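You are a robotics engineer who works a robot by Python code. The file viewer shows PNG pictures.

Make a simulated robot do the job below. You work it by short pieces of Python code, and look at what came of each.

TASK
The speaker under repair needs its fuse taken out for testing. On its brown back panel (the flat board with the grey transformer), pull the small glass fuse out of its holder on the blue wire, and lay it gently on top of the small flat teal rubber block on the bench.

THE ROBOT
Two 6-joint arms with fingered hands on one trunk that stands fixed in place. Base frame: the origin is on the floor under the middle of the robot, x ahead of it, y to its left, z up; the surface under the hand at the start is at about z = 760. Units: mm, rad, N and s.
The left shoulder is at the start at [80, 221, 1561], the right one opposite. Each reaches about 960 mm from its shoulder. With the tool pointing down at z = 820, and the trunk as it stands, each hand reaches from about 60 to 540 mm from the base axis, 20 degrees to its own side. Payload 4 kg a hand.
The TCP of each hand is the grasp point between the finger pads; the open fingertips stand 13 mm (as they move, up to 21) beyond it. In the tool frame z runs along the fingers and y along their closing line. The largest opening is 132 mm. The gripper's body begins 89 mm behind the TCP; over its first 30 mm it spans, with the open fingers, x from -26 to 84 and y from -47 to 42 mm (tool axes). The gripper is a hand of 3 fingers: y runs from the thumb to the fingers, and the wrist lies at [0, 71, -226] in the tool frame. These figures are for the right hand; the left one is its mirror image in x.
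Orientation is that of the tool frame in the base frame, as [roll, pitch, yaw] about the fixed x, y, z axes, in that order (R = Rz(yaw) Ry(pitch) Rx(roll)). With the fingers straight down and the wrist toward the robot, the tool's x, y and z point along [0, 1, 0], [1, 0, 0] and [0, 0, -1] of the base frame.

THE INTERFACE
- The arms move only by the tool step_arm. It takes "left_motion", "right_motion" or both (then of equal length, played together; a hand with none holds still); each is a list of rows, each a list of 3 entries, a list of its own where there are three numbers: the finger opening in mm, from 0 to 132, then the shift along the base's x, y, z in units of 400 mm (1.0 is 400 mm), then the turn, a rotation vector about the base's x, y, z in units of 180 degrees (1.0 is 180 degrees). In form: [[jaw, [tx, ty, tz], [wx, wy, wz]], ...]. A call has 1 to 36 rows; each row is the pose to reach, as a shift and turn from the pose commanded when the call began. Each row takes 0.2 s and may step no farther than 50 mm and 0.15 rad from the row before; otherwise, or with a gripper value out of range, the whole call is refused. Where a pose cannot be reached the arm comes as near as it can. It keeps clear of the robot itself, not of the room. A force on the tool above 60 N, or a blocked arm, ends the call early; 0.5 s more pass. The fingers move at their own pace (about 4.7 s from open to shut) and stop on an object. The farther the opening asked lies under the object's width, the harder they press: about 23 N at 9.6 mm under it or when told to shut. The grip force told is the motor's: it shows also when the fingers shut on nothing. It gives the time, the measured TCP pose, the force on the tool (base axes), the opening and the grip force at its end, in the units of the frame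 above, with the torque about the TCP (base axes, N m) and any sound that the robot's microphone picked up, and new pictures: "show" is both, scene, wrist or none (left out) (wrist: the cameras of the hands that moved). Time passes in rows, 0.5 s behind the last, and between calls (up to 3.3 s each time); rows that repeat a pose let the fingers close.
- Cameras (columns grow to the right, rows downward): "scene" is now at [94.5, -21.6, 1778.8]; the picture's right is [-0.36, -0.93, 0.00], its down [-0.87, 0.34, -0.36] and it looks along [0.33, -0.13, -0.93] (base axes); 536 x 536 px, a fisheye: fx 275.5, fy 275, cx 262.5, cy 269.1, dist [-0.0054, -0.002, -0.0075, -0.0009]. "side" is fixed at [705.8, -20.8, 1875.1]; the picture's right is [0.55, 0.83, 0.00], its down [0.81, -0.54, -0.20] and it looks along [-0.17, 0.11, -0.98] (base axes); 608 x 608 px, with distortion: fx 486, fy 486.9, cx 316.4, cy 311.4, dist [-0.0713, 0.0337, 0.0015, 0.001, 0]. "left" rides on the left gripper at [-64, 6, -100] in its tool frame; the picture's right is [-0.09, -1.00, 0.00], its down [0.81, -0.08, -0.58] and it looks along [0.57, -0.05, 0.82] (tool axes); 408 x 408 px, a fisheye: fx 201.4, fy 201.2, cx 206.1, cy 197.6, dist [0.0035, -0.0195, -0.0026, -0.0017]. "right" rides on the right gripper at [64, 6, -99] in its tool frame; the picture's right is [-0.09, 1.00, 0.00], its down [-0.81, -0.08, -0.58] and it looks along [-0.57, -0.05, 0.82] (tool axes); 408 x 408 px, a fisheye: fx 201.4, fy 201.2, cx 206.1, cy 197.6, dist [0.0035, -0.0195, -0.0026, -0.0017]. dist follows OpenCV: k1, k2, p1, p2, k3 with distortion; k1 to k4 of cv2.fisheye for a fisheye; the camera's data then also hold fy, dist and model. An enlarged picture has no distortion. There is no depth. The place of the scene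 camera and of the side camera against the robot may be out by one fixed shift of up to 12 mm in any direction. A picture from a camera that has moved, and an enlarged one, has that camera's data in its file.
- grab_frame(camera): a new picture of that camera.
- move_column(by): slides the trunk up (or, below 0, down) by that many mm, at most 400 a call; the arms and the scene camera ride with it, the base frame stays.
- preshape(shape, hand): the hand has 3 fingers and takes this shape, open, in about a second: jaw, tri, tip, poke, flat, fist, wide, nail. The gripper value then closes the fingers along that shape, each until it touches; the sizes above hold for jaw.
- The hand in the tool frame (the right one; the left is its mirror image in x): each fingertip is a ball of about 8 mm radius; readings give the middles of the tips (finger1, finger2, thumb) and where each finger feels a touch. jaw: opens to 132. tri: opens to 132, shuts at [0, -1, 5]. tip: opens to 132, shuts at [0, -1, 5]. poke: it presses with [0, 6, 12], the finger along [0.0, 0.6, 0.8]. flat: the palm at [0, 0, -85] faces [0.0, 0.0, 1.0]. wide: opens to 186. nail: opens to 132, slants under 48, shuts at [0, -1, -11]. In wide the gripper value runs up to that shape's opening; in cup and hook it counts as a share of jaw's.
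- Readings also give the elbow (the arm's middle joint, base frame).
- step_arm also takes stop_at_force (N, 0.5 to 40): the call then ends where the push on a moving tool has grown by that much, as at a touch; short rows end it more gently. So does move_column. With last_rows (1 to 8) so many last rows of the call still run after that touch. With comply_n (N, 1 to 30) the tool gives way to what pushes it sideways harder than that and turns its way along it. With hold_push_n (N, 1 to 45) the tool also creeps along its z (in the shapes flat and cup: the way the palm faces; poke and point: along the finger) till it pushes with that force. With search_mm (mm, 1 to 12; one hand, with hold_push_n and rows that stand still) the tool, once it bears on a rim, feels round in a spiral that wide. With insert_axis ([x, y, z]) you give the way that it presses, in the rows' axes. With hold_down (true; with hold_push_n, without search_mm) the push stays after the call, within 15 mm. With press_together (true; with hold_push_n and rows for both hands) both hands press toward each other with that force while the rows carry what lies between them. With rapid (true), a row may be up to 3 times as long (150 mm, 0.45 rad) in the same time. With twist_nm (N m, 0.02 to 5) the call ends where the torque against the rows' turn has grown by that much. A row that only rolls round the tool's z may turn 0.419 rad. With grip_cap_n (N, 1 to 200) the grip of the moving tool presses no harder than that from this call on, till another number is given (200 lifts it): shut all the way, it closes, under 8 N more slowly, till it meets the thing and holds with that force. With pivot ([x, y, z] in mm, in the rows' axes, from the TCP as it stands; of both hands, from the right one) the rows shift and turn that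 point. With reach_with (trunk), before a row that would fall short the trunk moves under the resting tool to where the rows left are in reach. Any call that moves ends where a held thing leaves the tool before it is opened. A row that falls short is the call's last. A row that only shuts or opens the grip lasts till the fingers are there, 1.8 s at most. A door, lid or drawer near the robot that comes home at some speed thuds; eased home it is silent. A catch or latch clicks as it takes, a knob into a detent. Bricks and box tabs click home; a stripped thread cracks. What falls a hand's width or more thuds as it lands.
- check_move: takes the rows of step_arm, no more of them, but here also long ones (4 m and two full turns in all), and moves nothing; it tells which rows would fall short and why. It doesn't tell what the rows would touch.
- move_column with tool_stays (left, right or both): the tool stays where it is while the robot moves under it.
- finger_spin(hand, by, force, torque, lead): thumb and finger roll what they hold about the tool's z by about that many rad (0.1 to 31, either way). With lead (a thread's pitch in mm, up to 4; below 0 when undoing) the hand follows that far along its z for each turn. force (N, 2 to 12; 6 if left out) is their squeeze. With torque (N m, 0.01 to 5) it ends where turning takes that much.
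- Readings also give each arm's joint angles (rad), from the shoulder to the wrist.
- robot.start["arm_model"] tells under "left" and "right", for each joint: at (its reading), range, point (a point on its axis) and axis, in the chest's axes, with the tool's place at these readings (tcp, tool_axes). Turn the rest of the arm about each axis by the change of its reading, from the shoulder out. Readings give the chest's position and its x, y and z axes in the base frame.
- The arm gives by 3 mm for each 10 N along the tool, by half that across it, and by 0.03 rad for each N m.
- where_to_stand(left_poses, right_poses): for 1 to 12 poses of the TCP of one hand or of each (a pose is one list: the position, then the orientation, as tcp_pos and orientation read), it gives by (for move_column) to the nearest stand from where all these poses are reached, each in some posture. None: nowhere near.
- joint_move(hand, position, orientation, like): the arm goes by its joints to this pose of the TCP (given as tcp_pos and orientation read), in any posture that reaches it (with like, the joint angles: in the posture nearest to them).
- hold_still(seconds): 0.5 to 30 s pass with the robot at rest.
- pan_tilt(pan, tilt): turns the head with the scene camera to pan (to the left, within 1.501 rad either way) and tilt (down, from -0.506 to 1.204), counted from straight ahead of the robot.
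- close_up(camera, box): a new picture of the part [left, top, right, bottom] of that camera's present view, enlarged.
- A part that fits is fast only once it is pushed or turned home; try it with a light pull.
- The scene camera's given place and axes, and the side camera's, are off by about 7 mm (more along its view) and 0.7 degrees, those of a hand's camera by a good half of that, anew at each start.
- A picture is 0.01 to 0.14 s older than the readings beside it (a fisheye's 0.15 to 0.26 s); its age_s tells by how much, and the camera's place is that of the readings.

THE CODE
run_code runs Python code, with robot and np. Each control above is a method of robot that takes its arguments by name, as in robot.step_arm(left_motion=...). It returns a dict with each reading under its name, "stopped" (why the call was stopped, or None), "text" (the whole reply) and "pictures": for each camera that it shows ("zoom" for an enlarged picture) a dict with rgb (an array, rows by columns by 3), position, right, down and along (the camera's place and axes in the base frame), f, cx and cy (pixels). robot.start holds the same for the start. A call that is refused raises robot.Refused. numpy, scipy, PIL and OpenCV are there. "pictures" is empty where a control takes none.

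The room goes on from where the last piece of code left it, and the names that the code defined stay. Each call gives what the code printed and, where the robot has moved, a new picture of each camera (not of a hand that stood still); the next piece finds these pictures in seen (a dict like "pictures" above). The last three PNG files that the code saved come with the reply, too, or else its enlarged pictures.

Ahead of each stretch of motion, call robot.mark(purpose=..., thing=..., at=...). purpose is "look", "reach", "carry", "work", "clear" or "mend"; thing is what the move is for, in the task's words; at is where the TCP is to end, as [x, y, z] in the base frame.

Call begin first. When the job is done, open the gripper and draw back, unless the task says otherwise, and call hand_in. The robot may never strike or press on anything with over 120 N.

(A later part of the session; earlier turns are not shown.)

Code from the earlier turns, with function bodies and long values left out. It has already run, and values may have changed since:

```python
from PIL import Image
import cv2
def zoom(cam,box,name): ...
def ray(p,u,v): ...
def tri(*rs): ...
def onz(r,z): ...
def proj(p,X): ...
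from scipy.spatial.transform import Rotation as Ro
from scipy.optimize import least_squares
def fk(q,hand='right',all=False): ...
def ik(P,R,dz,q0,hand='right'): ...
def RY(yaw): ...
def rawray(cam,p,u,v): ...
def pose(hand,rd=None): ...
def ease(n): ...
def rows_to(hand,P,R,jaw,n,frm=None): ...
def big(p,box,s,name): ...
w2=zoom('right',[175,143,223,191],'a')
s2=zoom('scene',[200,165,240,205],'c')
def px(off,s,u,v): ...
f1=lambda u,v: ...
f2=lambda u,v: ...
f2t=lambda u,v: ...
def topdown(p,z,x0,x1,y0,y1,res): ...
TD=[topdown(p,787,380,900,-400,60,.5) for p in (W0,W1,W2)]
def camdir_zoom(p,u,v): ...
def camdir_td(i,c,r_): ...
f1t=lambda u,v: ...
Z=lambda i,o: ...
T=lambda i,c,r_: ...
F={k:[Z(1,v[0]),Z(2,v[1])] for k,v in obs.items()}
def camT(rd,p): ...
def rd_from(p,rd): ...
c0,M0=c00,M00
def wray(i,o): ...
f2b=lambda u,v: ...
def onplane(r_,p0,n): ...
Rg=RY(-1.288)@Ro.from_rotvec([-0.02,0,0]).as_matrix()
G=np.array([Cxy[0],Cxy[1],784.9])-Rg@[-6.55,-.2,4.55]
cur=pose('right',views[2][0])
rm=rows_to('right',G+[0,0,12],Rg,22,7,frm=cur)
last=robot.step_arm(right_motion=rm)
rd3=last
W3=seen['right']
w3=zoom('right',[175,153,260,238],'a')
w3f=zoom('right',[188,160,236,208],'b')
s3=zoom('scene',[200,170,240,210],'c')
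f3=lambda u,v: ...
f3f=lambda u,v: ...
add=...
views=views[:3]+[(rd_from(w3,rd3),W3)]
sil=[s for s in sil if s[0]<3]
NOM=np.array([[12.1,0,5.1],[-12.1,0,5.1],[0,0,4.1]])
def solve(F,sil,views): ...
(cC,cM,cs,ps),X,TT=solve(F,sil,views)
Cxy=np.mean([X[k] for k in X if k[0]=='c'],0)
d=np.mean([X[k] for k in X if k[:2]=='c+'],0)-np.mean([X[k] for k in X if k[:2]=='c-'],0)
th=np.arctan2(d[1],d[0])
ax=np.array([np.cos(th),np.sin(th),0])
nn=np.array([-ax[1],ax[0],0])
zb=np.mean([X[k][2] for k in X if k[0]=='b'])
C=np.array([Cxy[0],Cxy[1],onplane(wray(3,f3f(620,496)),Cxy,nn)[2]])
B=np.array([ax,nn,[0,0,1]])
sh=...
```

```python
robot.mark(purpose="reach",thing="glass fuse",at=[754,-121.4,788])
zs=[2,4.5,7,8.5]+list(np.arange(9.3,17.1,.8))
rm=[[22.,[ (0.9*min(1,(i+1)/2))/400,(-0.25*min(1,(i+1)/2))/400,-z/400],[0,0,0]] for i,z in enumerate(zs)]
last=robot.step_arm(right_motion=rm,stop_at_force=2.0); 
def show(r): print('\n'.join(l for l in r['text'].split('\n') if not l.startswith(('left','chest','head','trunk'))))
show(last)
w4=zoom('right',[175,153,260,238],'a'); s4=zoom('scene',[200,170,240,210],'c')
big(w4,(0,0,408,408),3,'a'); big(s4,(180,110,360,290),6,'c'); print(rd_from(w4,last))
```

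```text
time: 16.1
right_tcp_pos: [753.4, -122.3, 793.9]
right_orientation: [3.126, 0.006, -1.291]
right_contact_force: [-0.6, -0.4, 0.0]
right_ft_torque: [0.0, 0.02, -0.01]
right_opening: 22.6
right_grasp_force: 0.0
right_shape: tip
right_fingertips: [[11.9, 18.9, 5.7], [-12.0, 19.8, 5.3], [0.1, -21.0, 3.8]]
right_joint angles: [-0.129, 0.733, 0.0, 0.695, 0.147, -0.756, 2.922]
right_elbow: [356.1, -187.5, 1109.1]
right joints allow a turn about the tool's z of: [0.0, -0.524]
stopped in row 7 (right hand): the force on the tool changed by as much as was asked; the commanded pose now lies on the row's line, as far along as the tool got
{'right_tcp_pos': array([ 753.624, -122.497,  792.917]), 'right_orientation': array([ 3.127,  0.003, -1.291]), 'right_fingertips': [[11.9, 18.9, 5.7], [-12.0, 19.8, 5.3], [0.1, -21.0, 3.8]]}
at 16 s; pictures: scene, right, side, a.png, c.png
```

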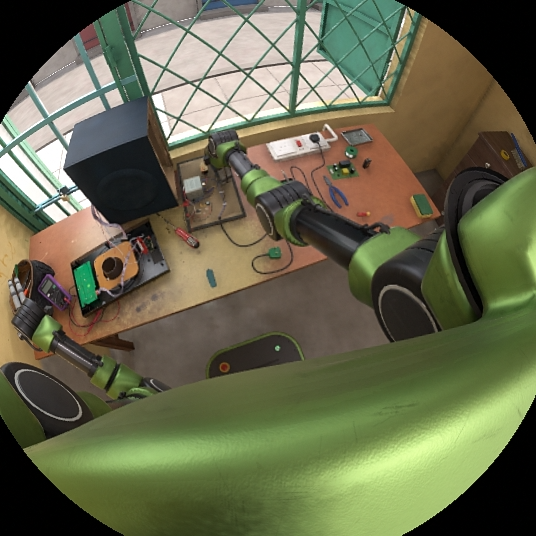

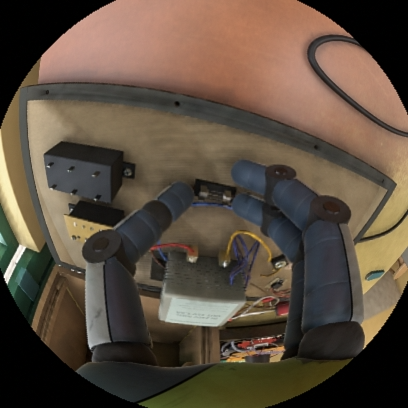

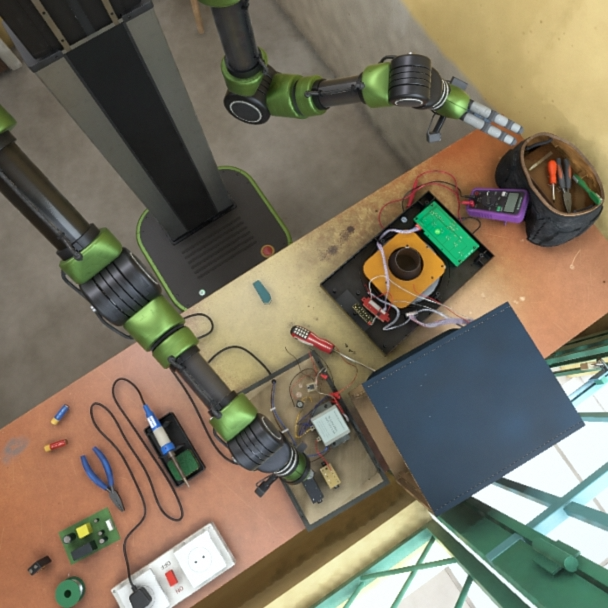

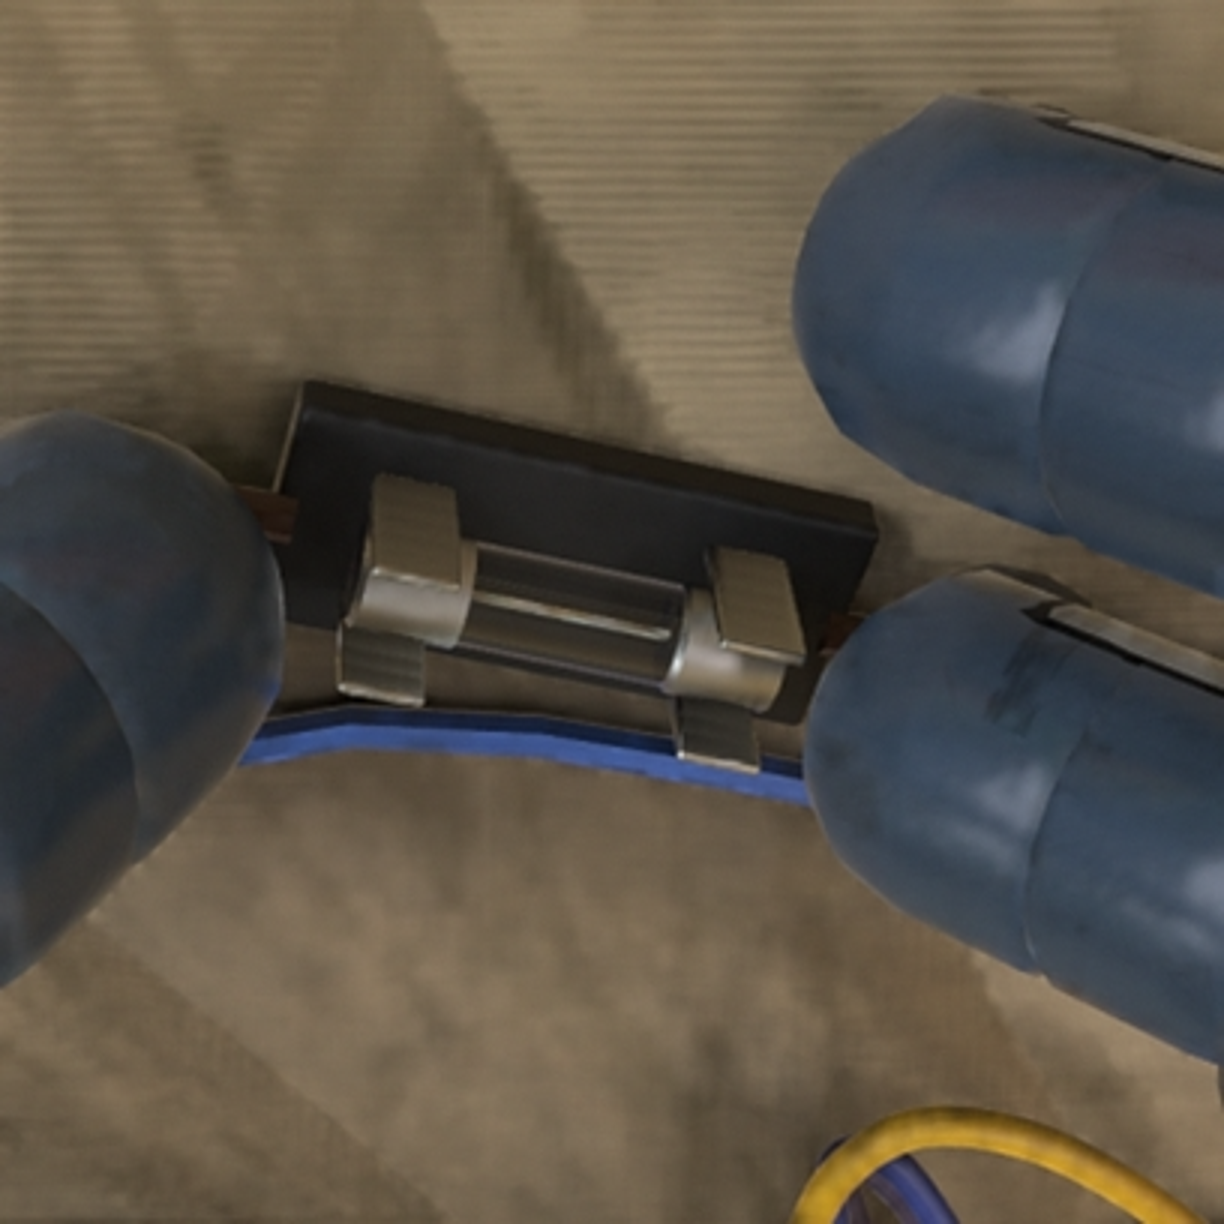

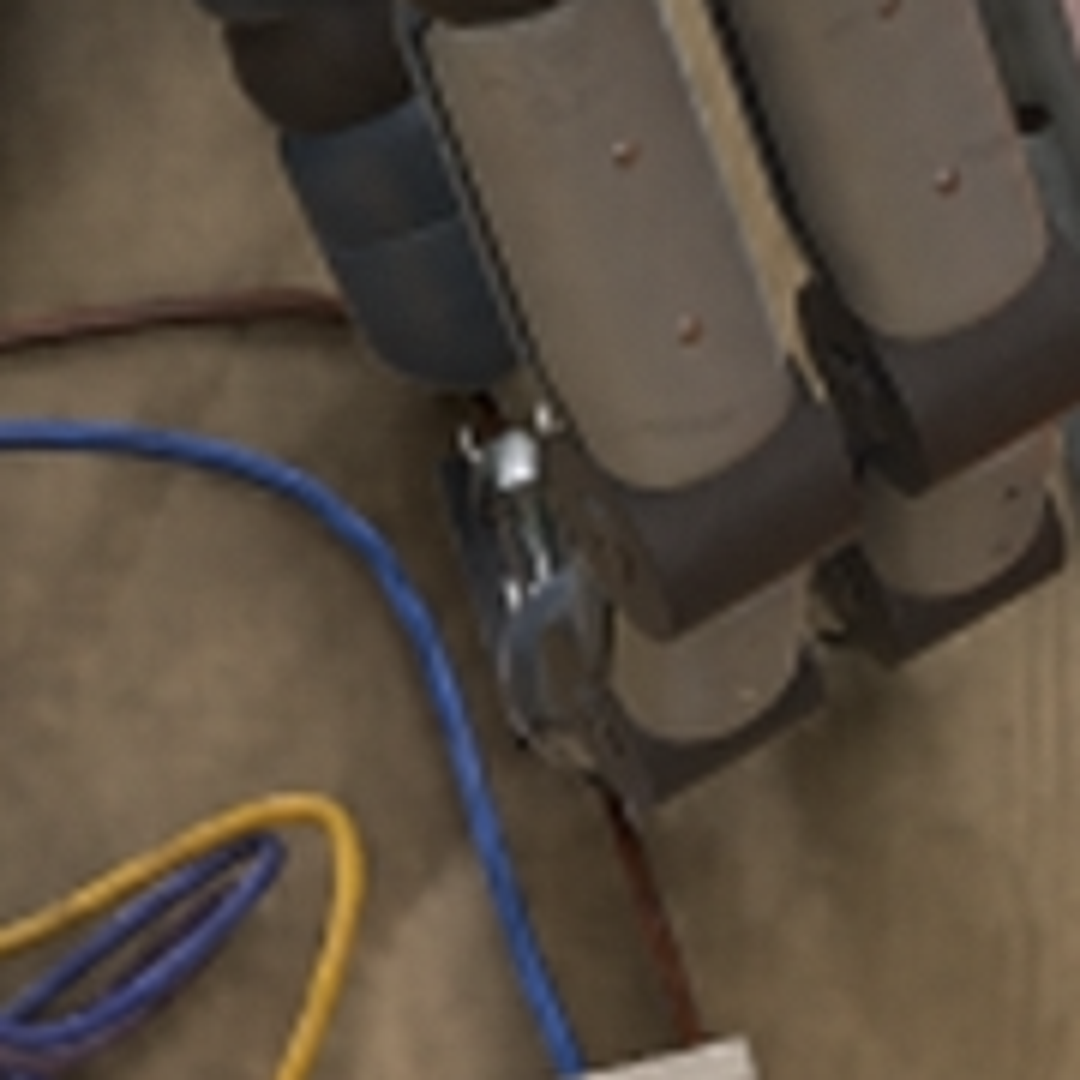

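```python
rd4=last
f4=lambda u,v:(w4,)+px((0,0),3,u,v)
add={'b+-':(303,408),'b--':(879,535),'c+-o':(374,570),'c+-i':(460,589),'c++o':(339,686),'c++i':(423,704),'c--i':(721,644),'c--o':(803,662),'c-+i':(678,754),'c-+o':(758,771)}
for k,uv in add.items(): F[k]=[o for o in F[k] if o[0]!=4]+[Z(4,f4(*uv))]
views=views[:4]+[(rd_from(w4,rd4),w4)]
sil=[s for s in sil if s[0]<4]
for ti,pts in ((0,[(793,300),(800,245),(825,190),(800,360),(825,412),(865,450)]),(1,[(804,750),(813,700),(838,650),(880,610),(813,805),(843,860)]),(2,[(285,625),(277,565),(250,508),(212,467),(165,438),(277,685),(248,748)])):
    for u,v in pts: sil.append((4,ti,camdir_zoom(*f4(u,v))))
def report(i,s,fil):
    global cC,cM,cs,ps,X,TT,C,B,ax,nn
    (cC,cM,cs,ps),X,TT=solve(F,sil,views)
    Cxy=np.mean([X[k] for k in X if k[0]=='c'],0); d=np.mean([X[k] for k in X if k[:2]=='c+'],0)-np.mean([X[k] for k in X if k[:2]=='c-'],0)
    th=np.arctan2(d[1],d[0]); ax=np.array([np.cos(th),np.sin(th),0]); nn=np.array([-ax[1],ax[0],0])
    print('centre',Cxy,'pitch',np.linalg.norm(d),'th',th,'base',np.mean([X[k][2] for k in X if k[0]=='b']),'loop',X['loop'])
    C=np.array([Cxy[0],Cxy[1],onplane(wray(i,fil),Cxy,nn)[2]]);print(C)
    B=np.array([ax,nn,[0,0,1]])
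    for t in TT[i]: print(i,t,B@(ps[i][0]+ps[i][1]@t-C))
    sh=np.array(px((100,100),3,*np.mean([(503,517),(571,503)],0)))-(proj(s2,X['b-+'])+proj(s2,X['b--']))/2
    c=proj(s2,C)+sh; o=(c-[60,85]).astype(int); k=7
    im=np.array(Image.fromarray(s['rgb']).crop((o[0],o[1],o[0]+140,o[1]+150)).resize((140*k,150*k),Image.BICUBIC))
    c=proj(s,C)+sh; o=(c-[60,85]).astype(int)
    im=np.array(Image.fromarray(s['rgb']).crop((o[0],o[1],o[0]+140,o[1]+150)).resize((140*k,150*k),Image.BICUBIC)); im=np.clip(im*1.7,0,255).astype(np.uint8)
    pp=lambda Y: tuple(int(round(v)) for v in (proj(s,Y)+sh-o+.5)*k-.5)
    for kk in X:
        if kk[0] in 'bc': cv2.circle(im,pp(X[kk]),2,(0,255,0),-1)
    for t,rr in zip(TT[i],(8.1,8.1,9)):
        Y=ps[i][0]+ps[i][1]@t; v=Y-s['position'];v/=np.linalg.norm(v);e1=np.cross(v,[0,0,1]);e1/=np.linalg.norm(e1);e2=np.cross(v,e1)
        cv2.polylines(im,[np.array([pp(Y+rr*(e1*np.cos(q)+e2*np.sin(q))) for q in np.linspace(0,6.28,50)])],True,(255,0,0),1)
    Image.fromarray(im).save('a.png')
report(4,s4,f4(570,614))
zt=zoom('right',[130,160,210,240],'b'); zf=zoom('right',[222,150,302,230],'c')
for z_,n in ((zt,'b'),(zf,'c')): Image.fromarray(np.clip(z_['rgb']*1.7,0,255).astype(np.uint8)).resize((816,816),Image.BICUBIC).save(n+'.png')
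```

```text
cost 27.363295912813385 cam [ 2.31  -3.759  3.676] [0.661 3.154 2.155] r [8.143 9.031]
poses [[ 0.018 -0.346  0.129 -0.    -0.    -0.   ]
 [ 1.205 -0.106  0.063  0.001 -0.001 -0.001]
 [-0.039  0.083  0.166 -0.     0.     0.003]
 [-0.976 -0.055 -0.479 -0.    -0.    -0.001]
 [-0.015  0.465  0.044  0.     0.    -0.   ]]
centre [ 751.017 -116.502  787.004] pitch 15.918999040532375 th -0.07382601375725943 base 778.9866209561817 loop [ 708.761 -222.378  762.559]
[ 751.017 -116.502  782.222]
4 [12.045 19.22   4.914] [-10.945 -23.286   6.079]
4 [-12.039  19.361   5.457] [-19.418  -0.739   5.615]
4 [ -0.025 -20.262   4.034] [21.931  1.7    6.398]
at 16 s; pictures: a.png, b.png, c.png
```

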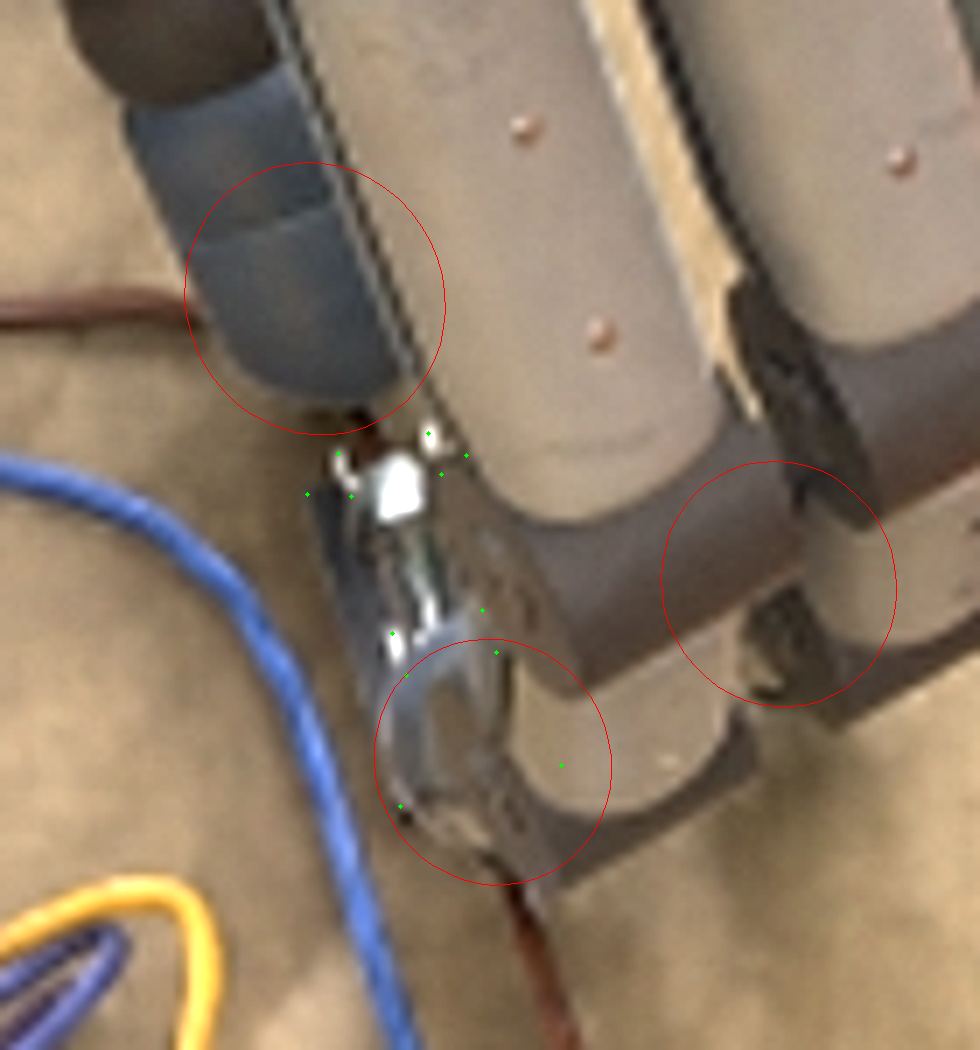

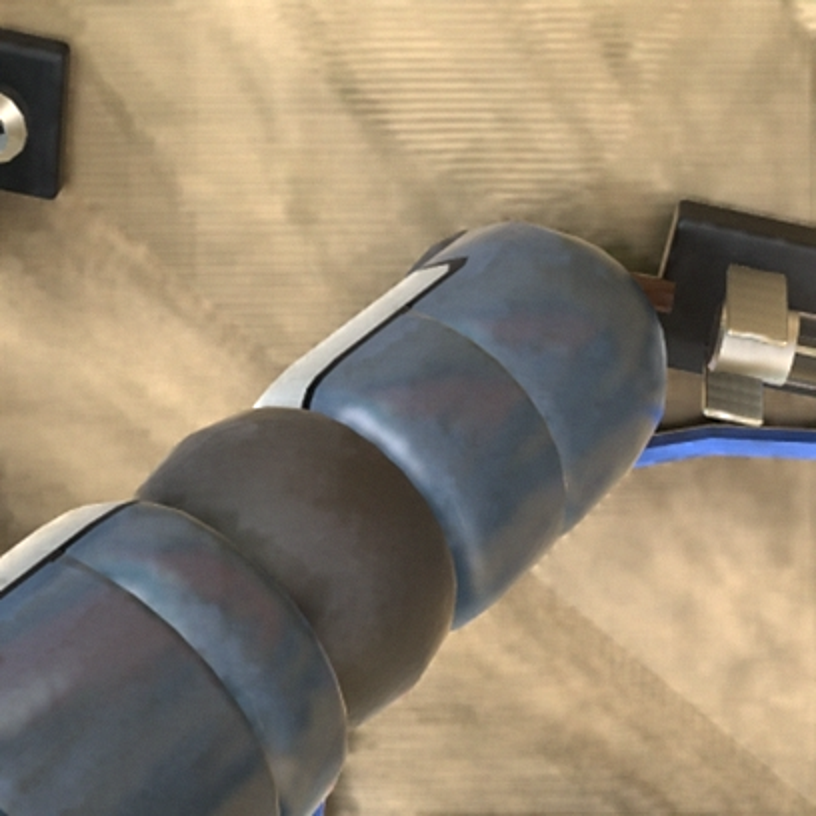

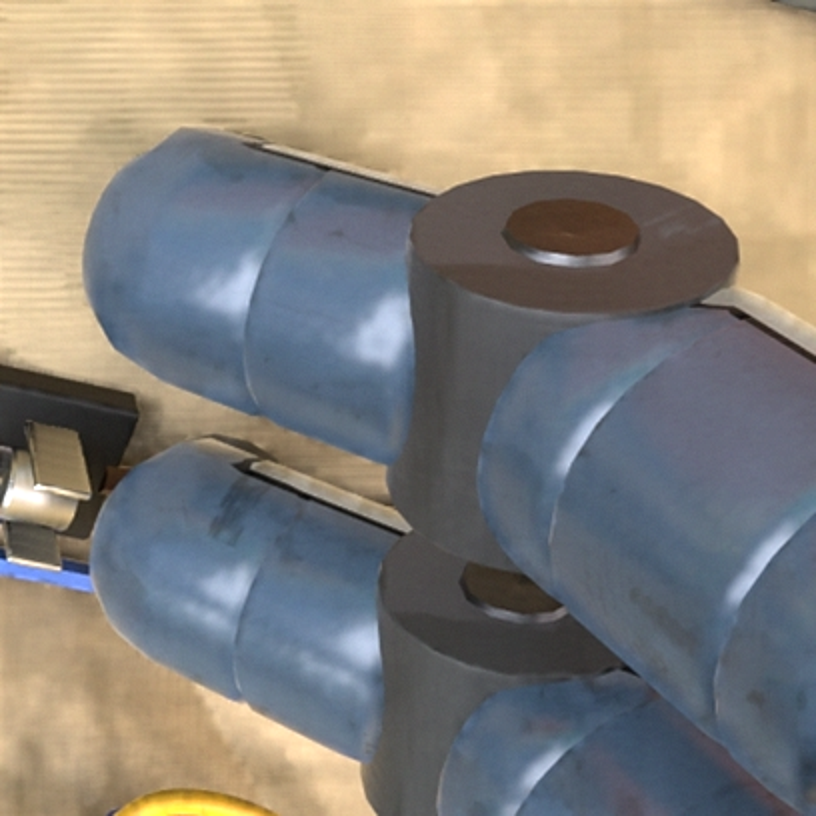

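```python
robot.mark(purpose="reach",thing="glass fuse",at=[752.5,-122,788])
zs=list(np.arange(.8,7.3,.8))
rm=[[22.,[(-1.2*min(1,(i+1)/3))/400,(0.6*min(1,(i+1)/3))/400,-z/400],[0,0,0]] for i,z in enumerate(zs)]
last=robot.step_arm(right_motion=rm,stop_at_force=3.5); show(last)
w5=zoom('right',[175,153,260,238],'a'); s5=zoom('scene',[200,170,240,210],'c')
big(w5,(0,0,408,408),3,'a'); big(s5,(180,110,360,290),6,'c'); print(rd_from(w5,last))
```

```text
time: 17.5
right_tcp_pos: [753.5, -121.9, 793.9]
right_orientation: [3.126, 0.006, -1.291]
right_contact_force: [-0.7, -1.2, 1.2]
right_ft_torque: [0.02, -0.04, 0.02]
right_opening: 21.3
right_grasp_force: 0.1
right_shape: tip
right_fingertips: [[11.9, 18.9, 5.7], [-12.0, 19.8, 5.3], [0.3, -19.6, 4.2]]
right_touch: [-, -, [-2.2, -20.6, 14.7]]
right_joint angles: [-0.129, 0.733, 0.0, 0.695, 0.145, -0.754, 2.922]
right_elbow: [356.1, -187.5, 1109.1]
right joints allow a turn about the tool's z of: [0.0, -0.524]
stopped in row 5 (right hand): the force on the tool changed by as much as was asked; the commanded pose now lies on the row's line, as far along as the tool got
{'right_tcp_pos': array([ 753.816, -122.071,  792.921]), 'right_orientation': array([ 3.128,  0.003, -1.291]), 'right_fingertips': [[11.9, 18.9, 5.7], [-12.0, 19.8, 5.3], [0.3, -19.6, 4.2]]}
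at 18 s; pictures: scene, side, a.png, c.png
```

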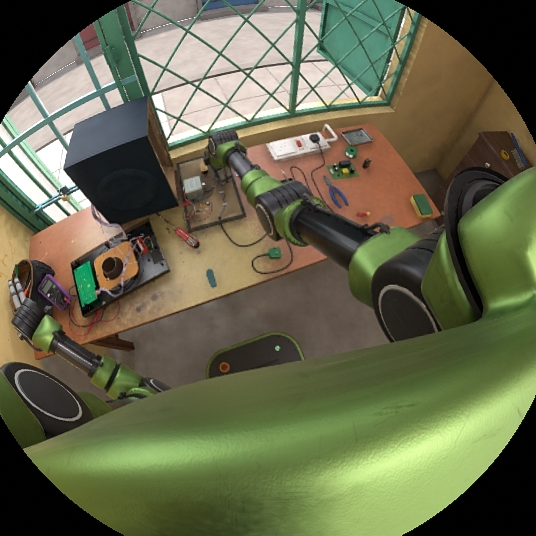

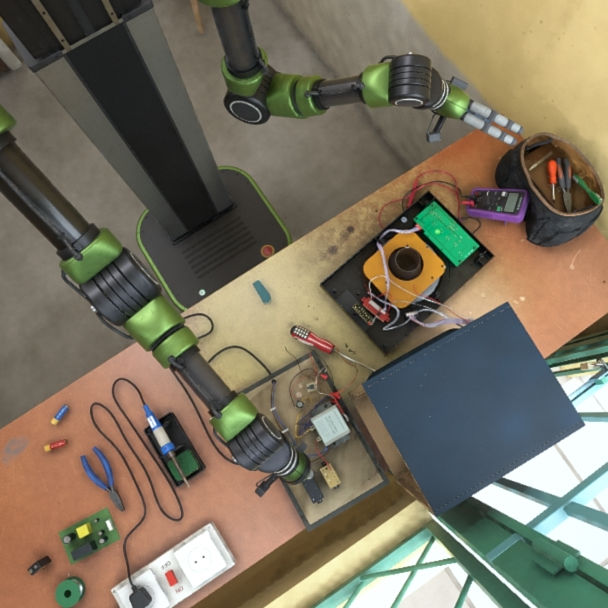

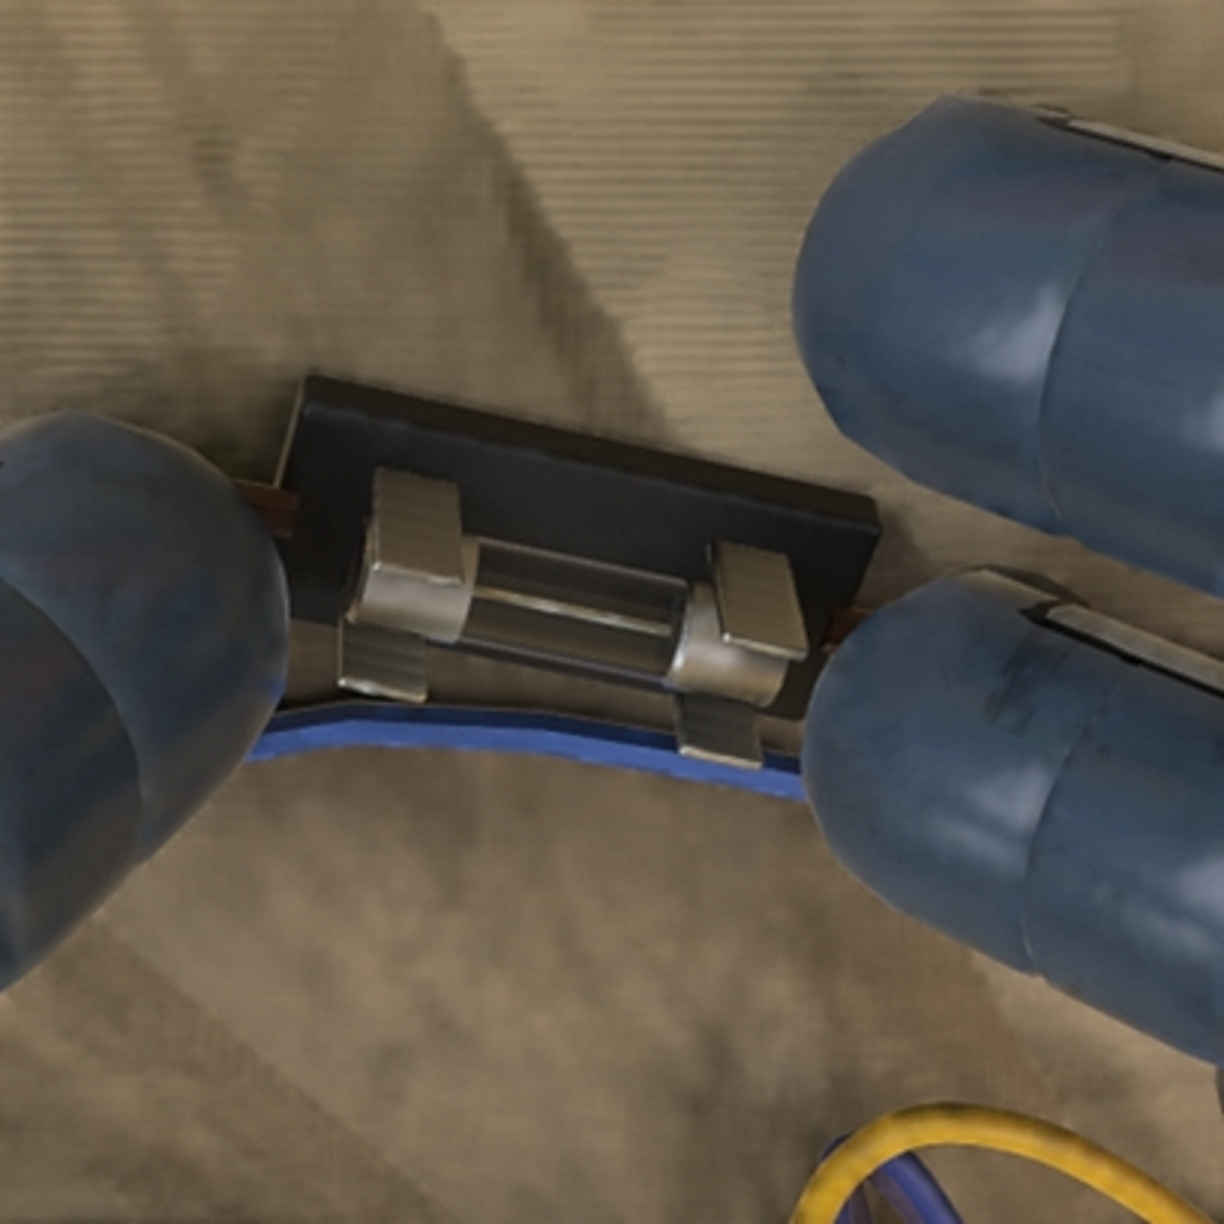

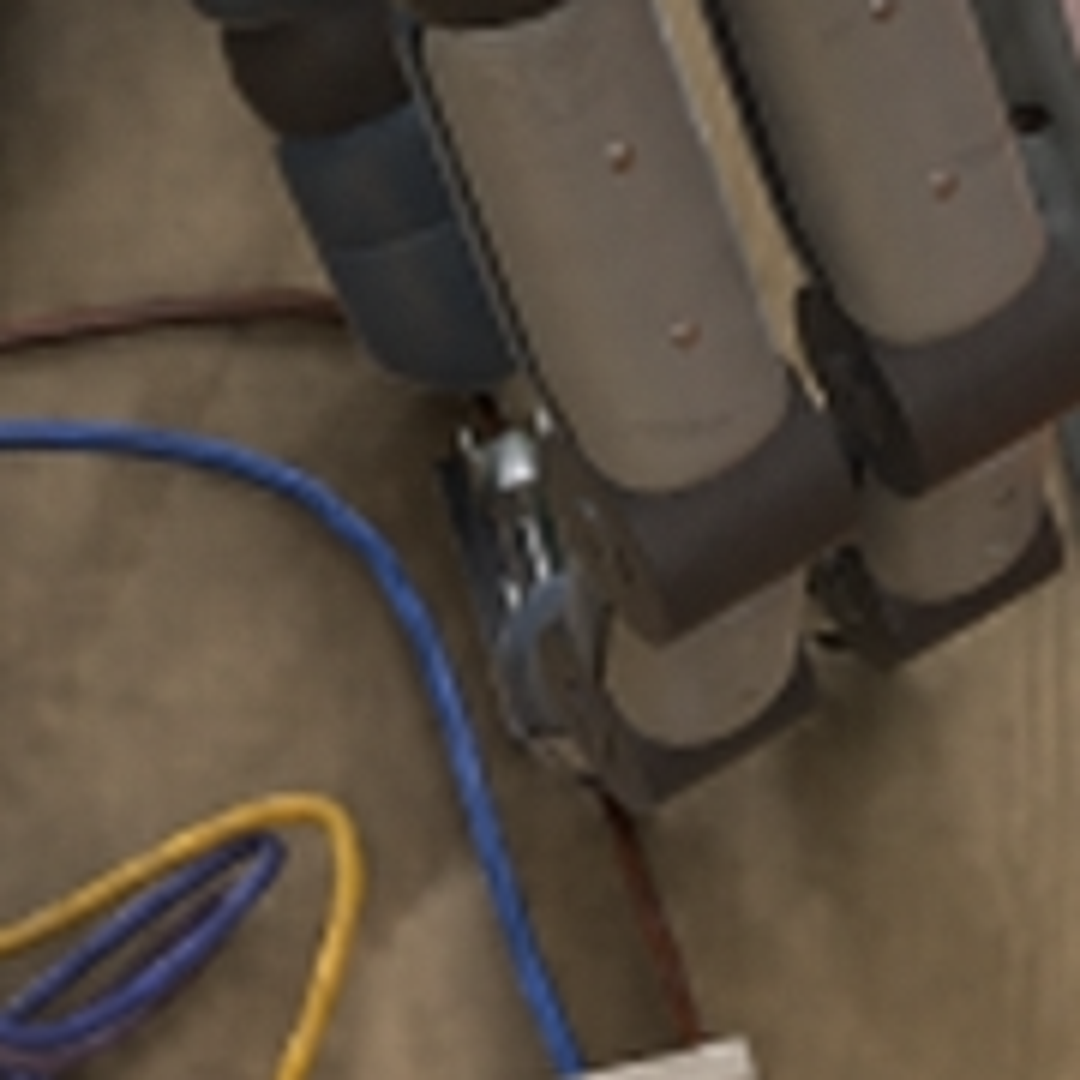

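```python
n1=zoom('side',[495,115,530,150],'a')
n2=zoom('left',[72,145,112,185],'b')
n3=zoom('right',[228,180,268,220],'c')
big(n1,(130,130,480,480),3,'a')
for z_,n in ((n2,'b'),(n3,'c')): Image.fromarray(np.clip(z_['rgb']*1.7,0,255).astype(np.uint8)).resize((816,816),Image.BICUBIC).save(n+'.png')
P,R=pose('left')
for t in last['left_fingertips']:
    Y=P+R@t; print(Y,(proj(n1,Y)-130)*3, 3*n1['f']/((Y-n1['position'])@n1['along']), R.T@(Y-n1['position'])/np.linalg.norm(Y-n1['position']))
```

```text
[ 492.47   562.29  1051.897] [374.105 908.56 ] 23.466742114595828 [-0.02  -0.893  0.449]
[ 484.806  579.882 1066.501] [726.856 369.384] 23.755668677738342 [ 0.003 -0.893  0.449]
[398.83  620.688 951.696] [-703.824  -18.583] 20.717227358420292 [-0.008 -0.918  0.397]
at 18 s; pictures: a.png, b.png, c.png
```

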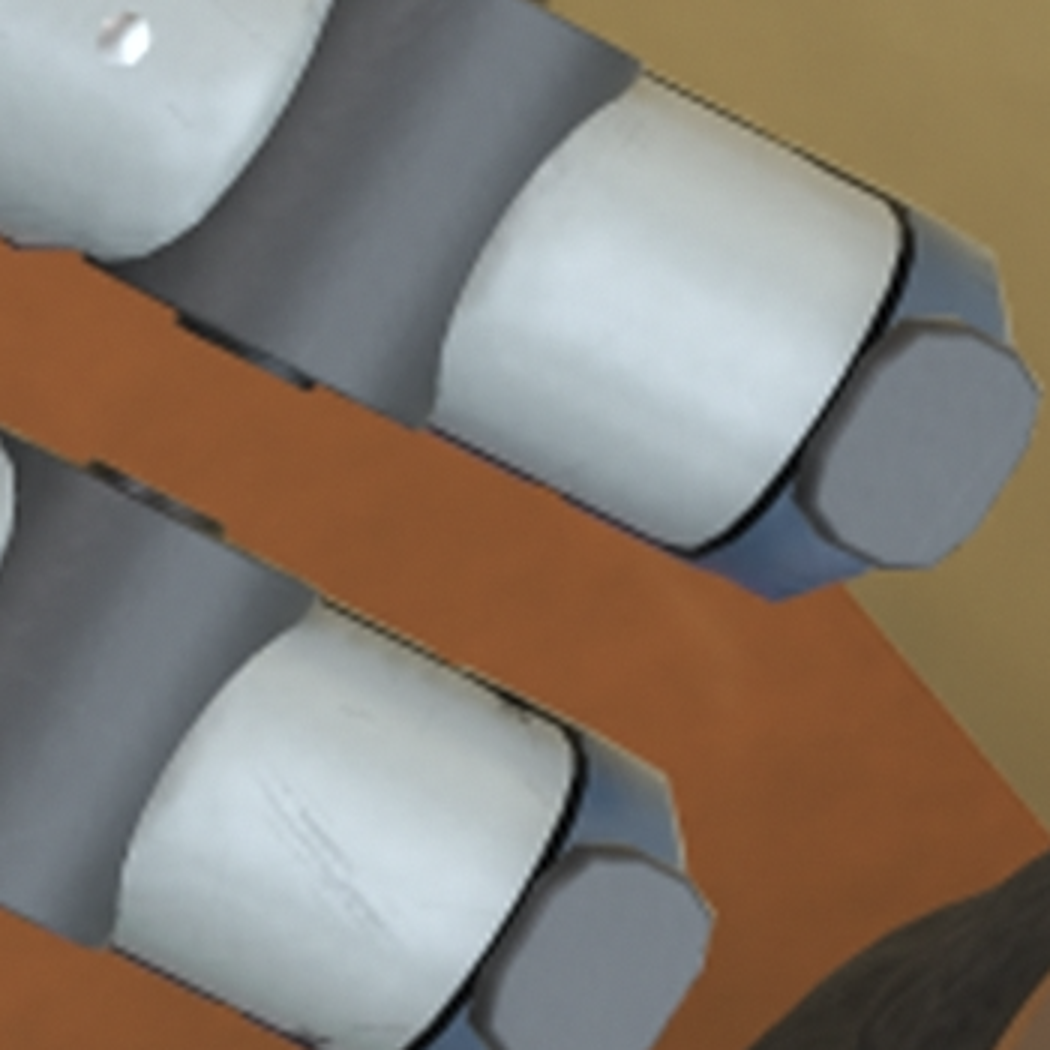

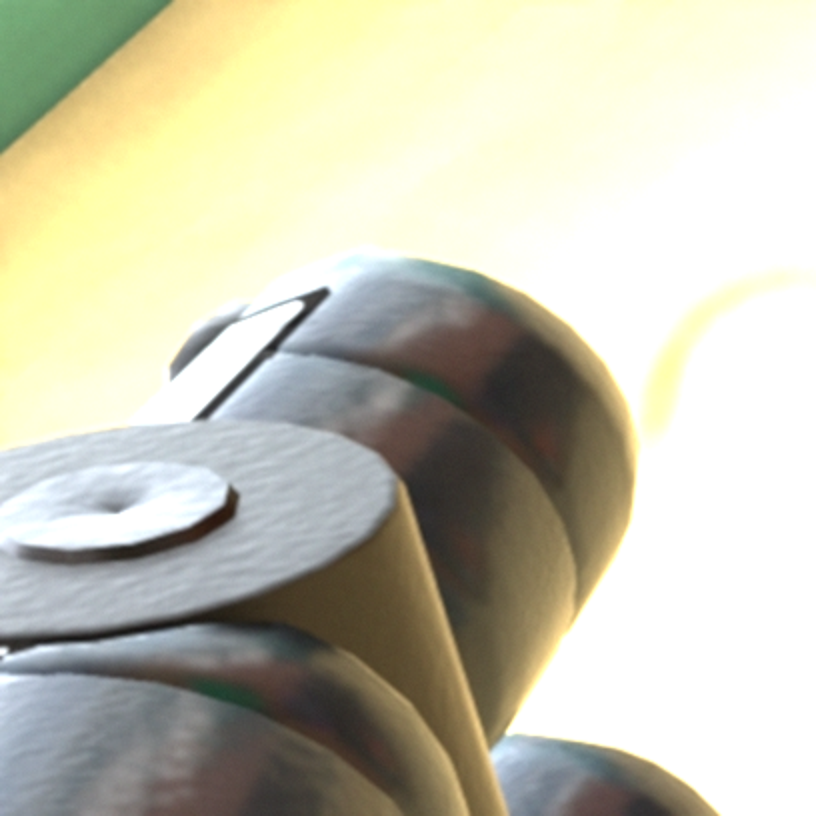

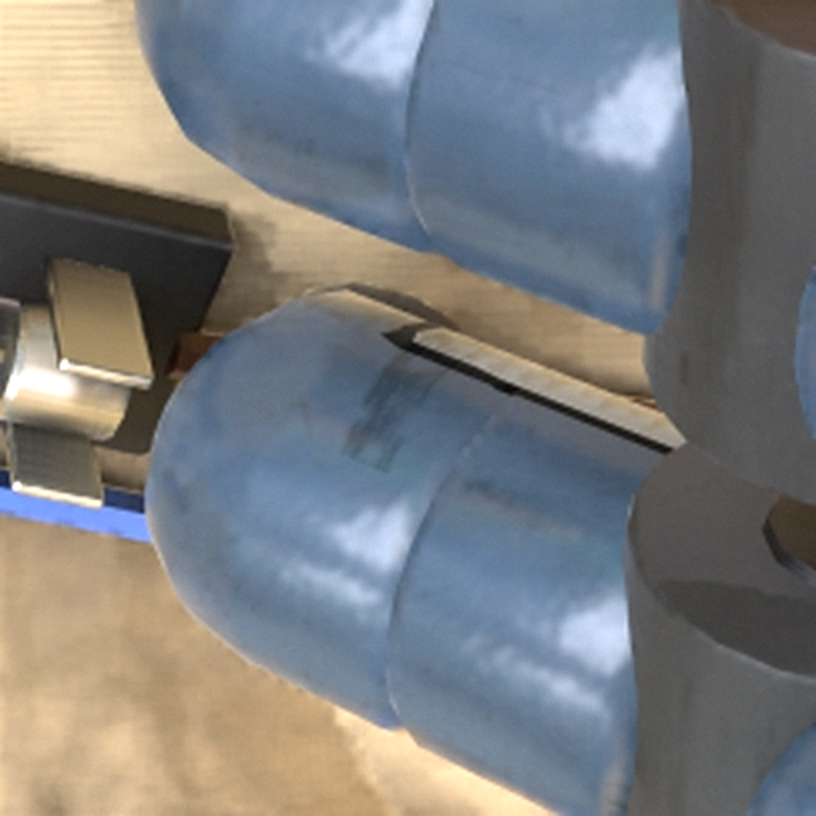

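```python
robot.mark(purpose="reach",thing="glass fuse",at=[753,-122,793])
rm=[[0.,[-0.5/400,0,0],[0,0,0]] for i in range(7)]
last=robot.step_arm(right_motion=rm,hold_push_n=4,grip_cap_n=12); show(last)
w6=zoom('right',[175,153,260,238],'a'); s6=zoom('scene',[200,170,240,210],'c')
def bright(p,box,s,name,g=1.6):
    im=Image.fromarray(np.clip(p['rgb']*g,0,255).astype(np.uint8)).crop(box); im.resize((im.width*s,im.height*s),Image.BICUBIC).save(name+'.png')
bright(w6,(0,0,408,408),3,'a'); bright(s6,(180,110,360,290),6,'c'); print(rd_from(w6,last))
```

```text
time: 20.1
right_tcp_pos: [753.7, -119.8, 795.7]
right_orientation: [3.131, 0.005, -1.292]
right_contact_force: [3.1, 1.2, 4.7]
right_mean force: [2.5, 0.12, 3.75]
right_ft_torque: [0.08, 0.03, -0.01]
right_opening: 3.3
right_grasp_force: 12.0
right_shape: tip
right_fingertips: [[12.0, 2.1, 2.2], [-12.0, 13.6, 5.5], [0.6, -8.0, 2.5]]
right_touch: [-, [-7.8, 10.8, 12.5], [-4.3, -7.9, 12.1]]
right_joint angles: [-0.129, 0.73, 0.0, 0.705, 0.145, -0.757, 2.923]
right_elbow: [355.0, -185.6, 1107.3]
right joints allow a turn about the tool's z of: [0.0, -0.524]
{'right_tcp_pos': array([ 753.173, -120.27 ,  795.301]), 'right_orientation': array([ 3.129,  0.003, -1.291]), 'right_fingertips': [[12.0, 2.1, 2.2], [-12.0, 13.6, 5.5], [0.6, -8.0, 2.5]]}
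at 20 s; pictures: scene, right, side, a.png, c.png
```

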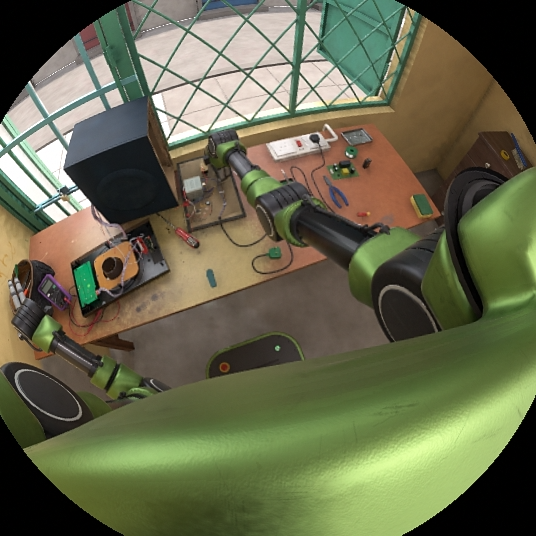

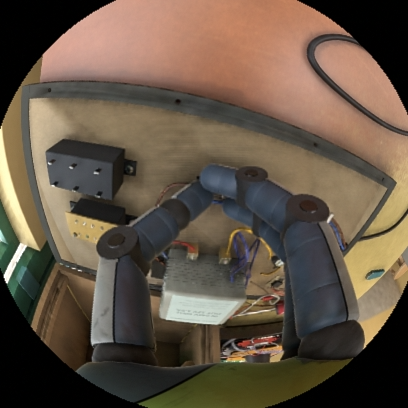

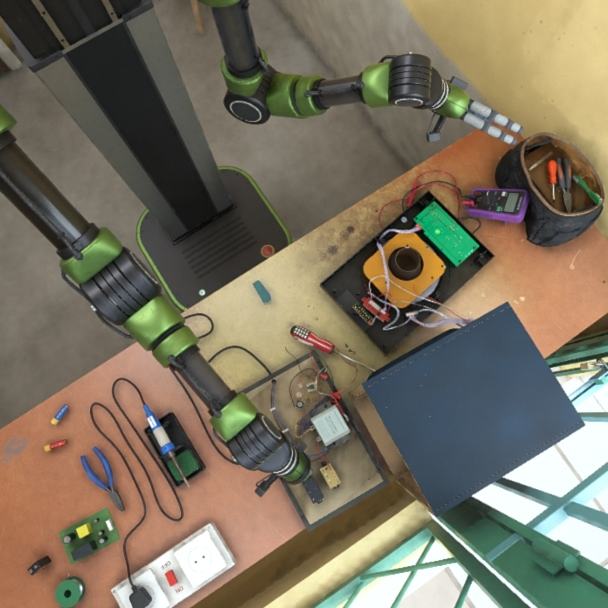

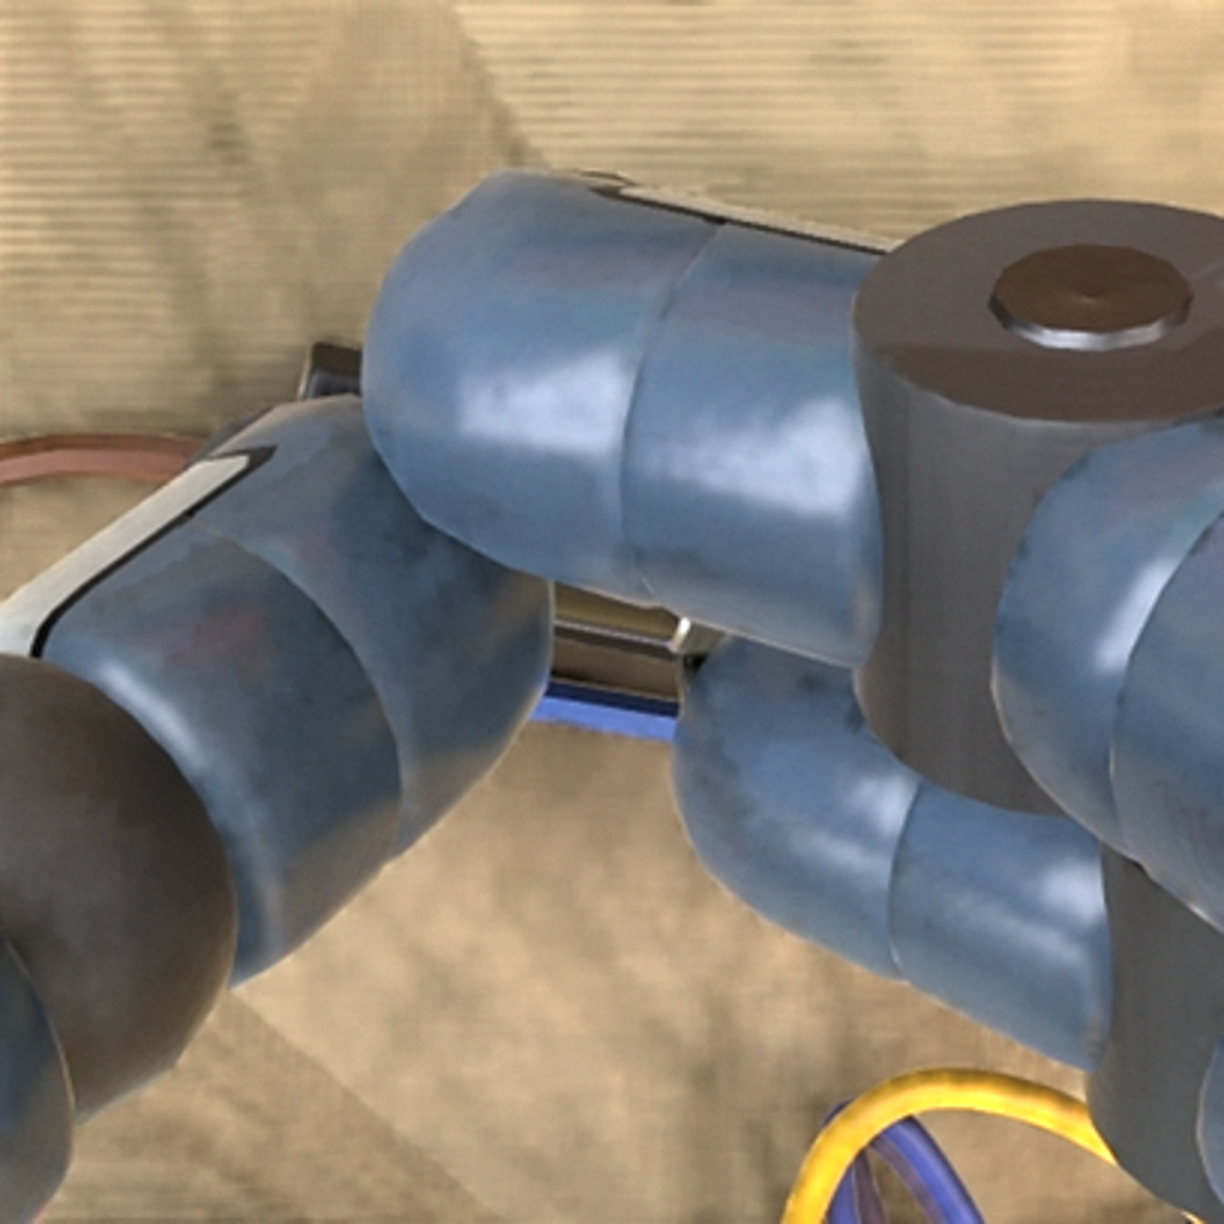

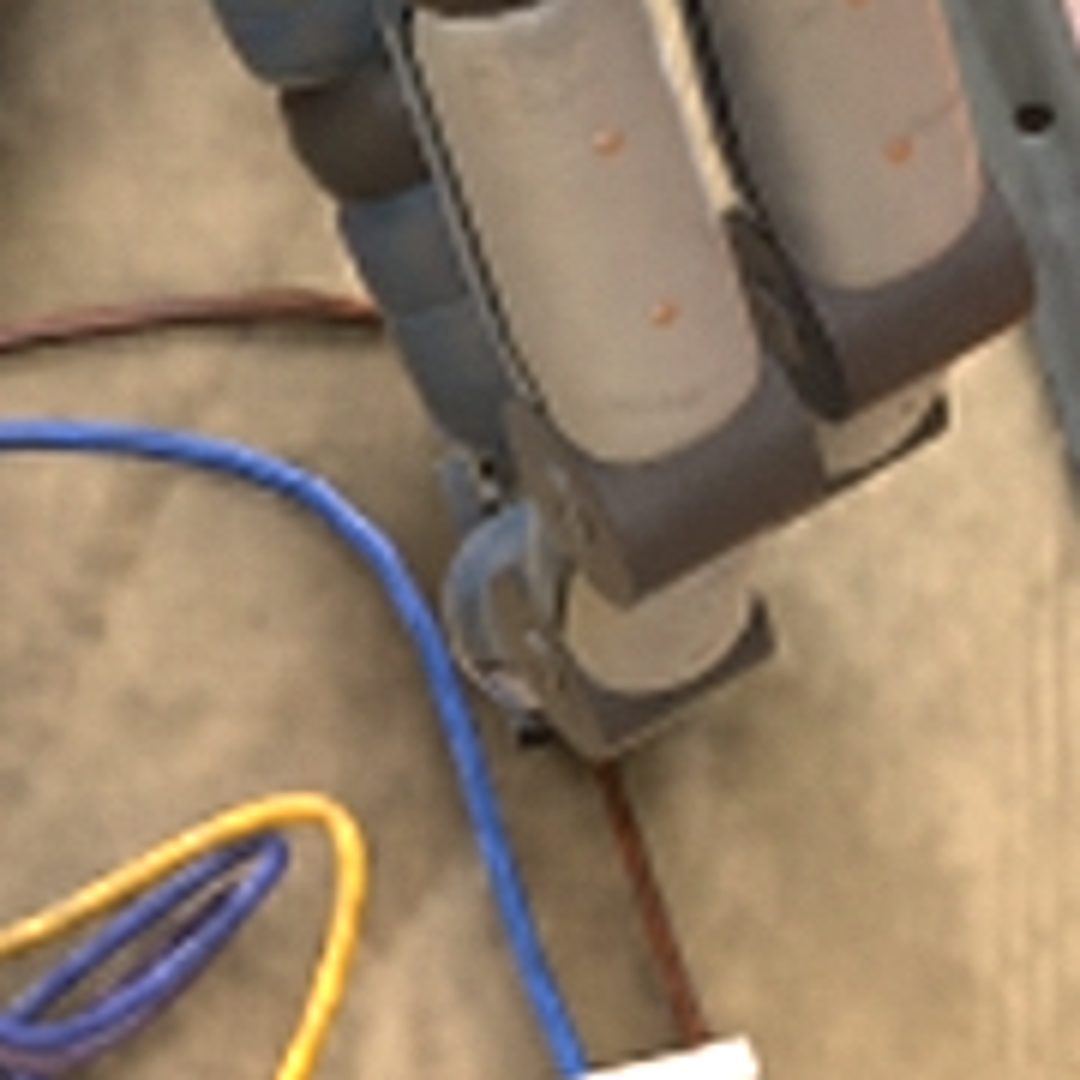

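```python
rd6=last
q1=zoom('right',[198,182,234,218],'a'); bright(q1,(0,0,408,408),2,'a',1.8)
bright(s6,(235,165,315,245),12,'b',1.9)
q3=zoom('side',[270,435,330,495],'c')
P,R=pose('right',rd_from(w6,rd6))
for n,t in zip(('f1','f2','th'),rd6['right_fingertips']): print(n,B@(P+R@t-C))
print(rd6['right_touch'])
for t in ([-7.8,10.8,12.5],[-4.3,-7.9,12.1]): print('touch',B@(P+R@t-C))
# heights of the wires near the holder
for nme,o1,o2 in (('blue',[f1(130,375),f1(165,480),f1(205,640),f1(240,830),f1(265,1000)],[f2t(320,500),f2t(450,518),f2t(600,555)]),):
    a_,b_=wray(1,o1[0]),wray(1,o1[2]); n_=np.cross(a_[1],b_[1])
    for o in o2: print(nme,B@(onplane(wray(2,o),a_[0],n_)-C))
for o in (f2t(600,447),f2t(700,466),f2t(795,485),f2t(262,360),f2t(200,347)): print('brown',B@(onplane(wray(2,o),C,nn)-C))
```

```text
f1 [  4.585 -15.588  10.873]
f2 [-14.553   2.94    7.779]
th [10.109 -1.396 10.478]
[None, [-7.8, 10.8, 12.5], [-4.3, -7.9, 12.1]]
touch [-10.56   -0.043   0.734]
touch [8.198 3.148 0.893]
blue [ 6.425 11.372 -3.829]
blue [-3.987  9.639 -3.034]
blue [-15.806   7.362   0.984]
brown [-13.63    0.     -2.701]
brown [-22.032   0.     -3.88 ]
brown [-30.209   0.     -4.861]
brown [13.533  0.    -2.668]
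brown [18.304  0.    -2.172]
at 20 s; pictures: a.png, b.png, c.png
```

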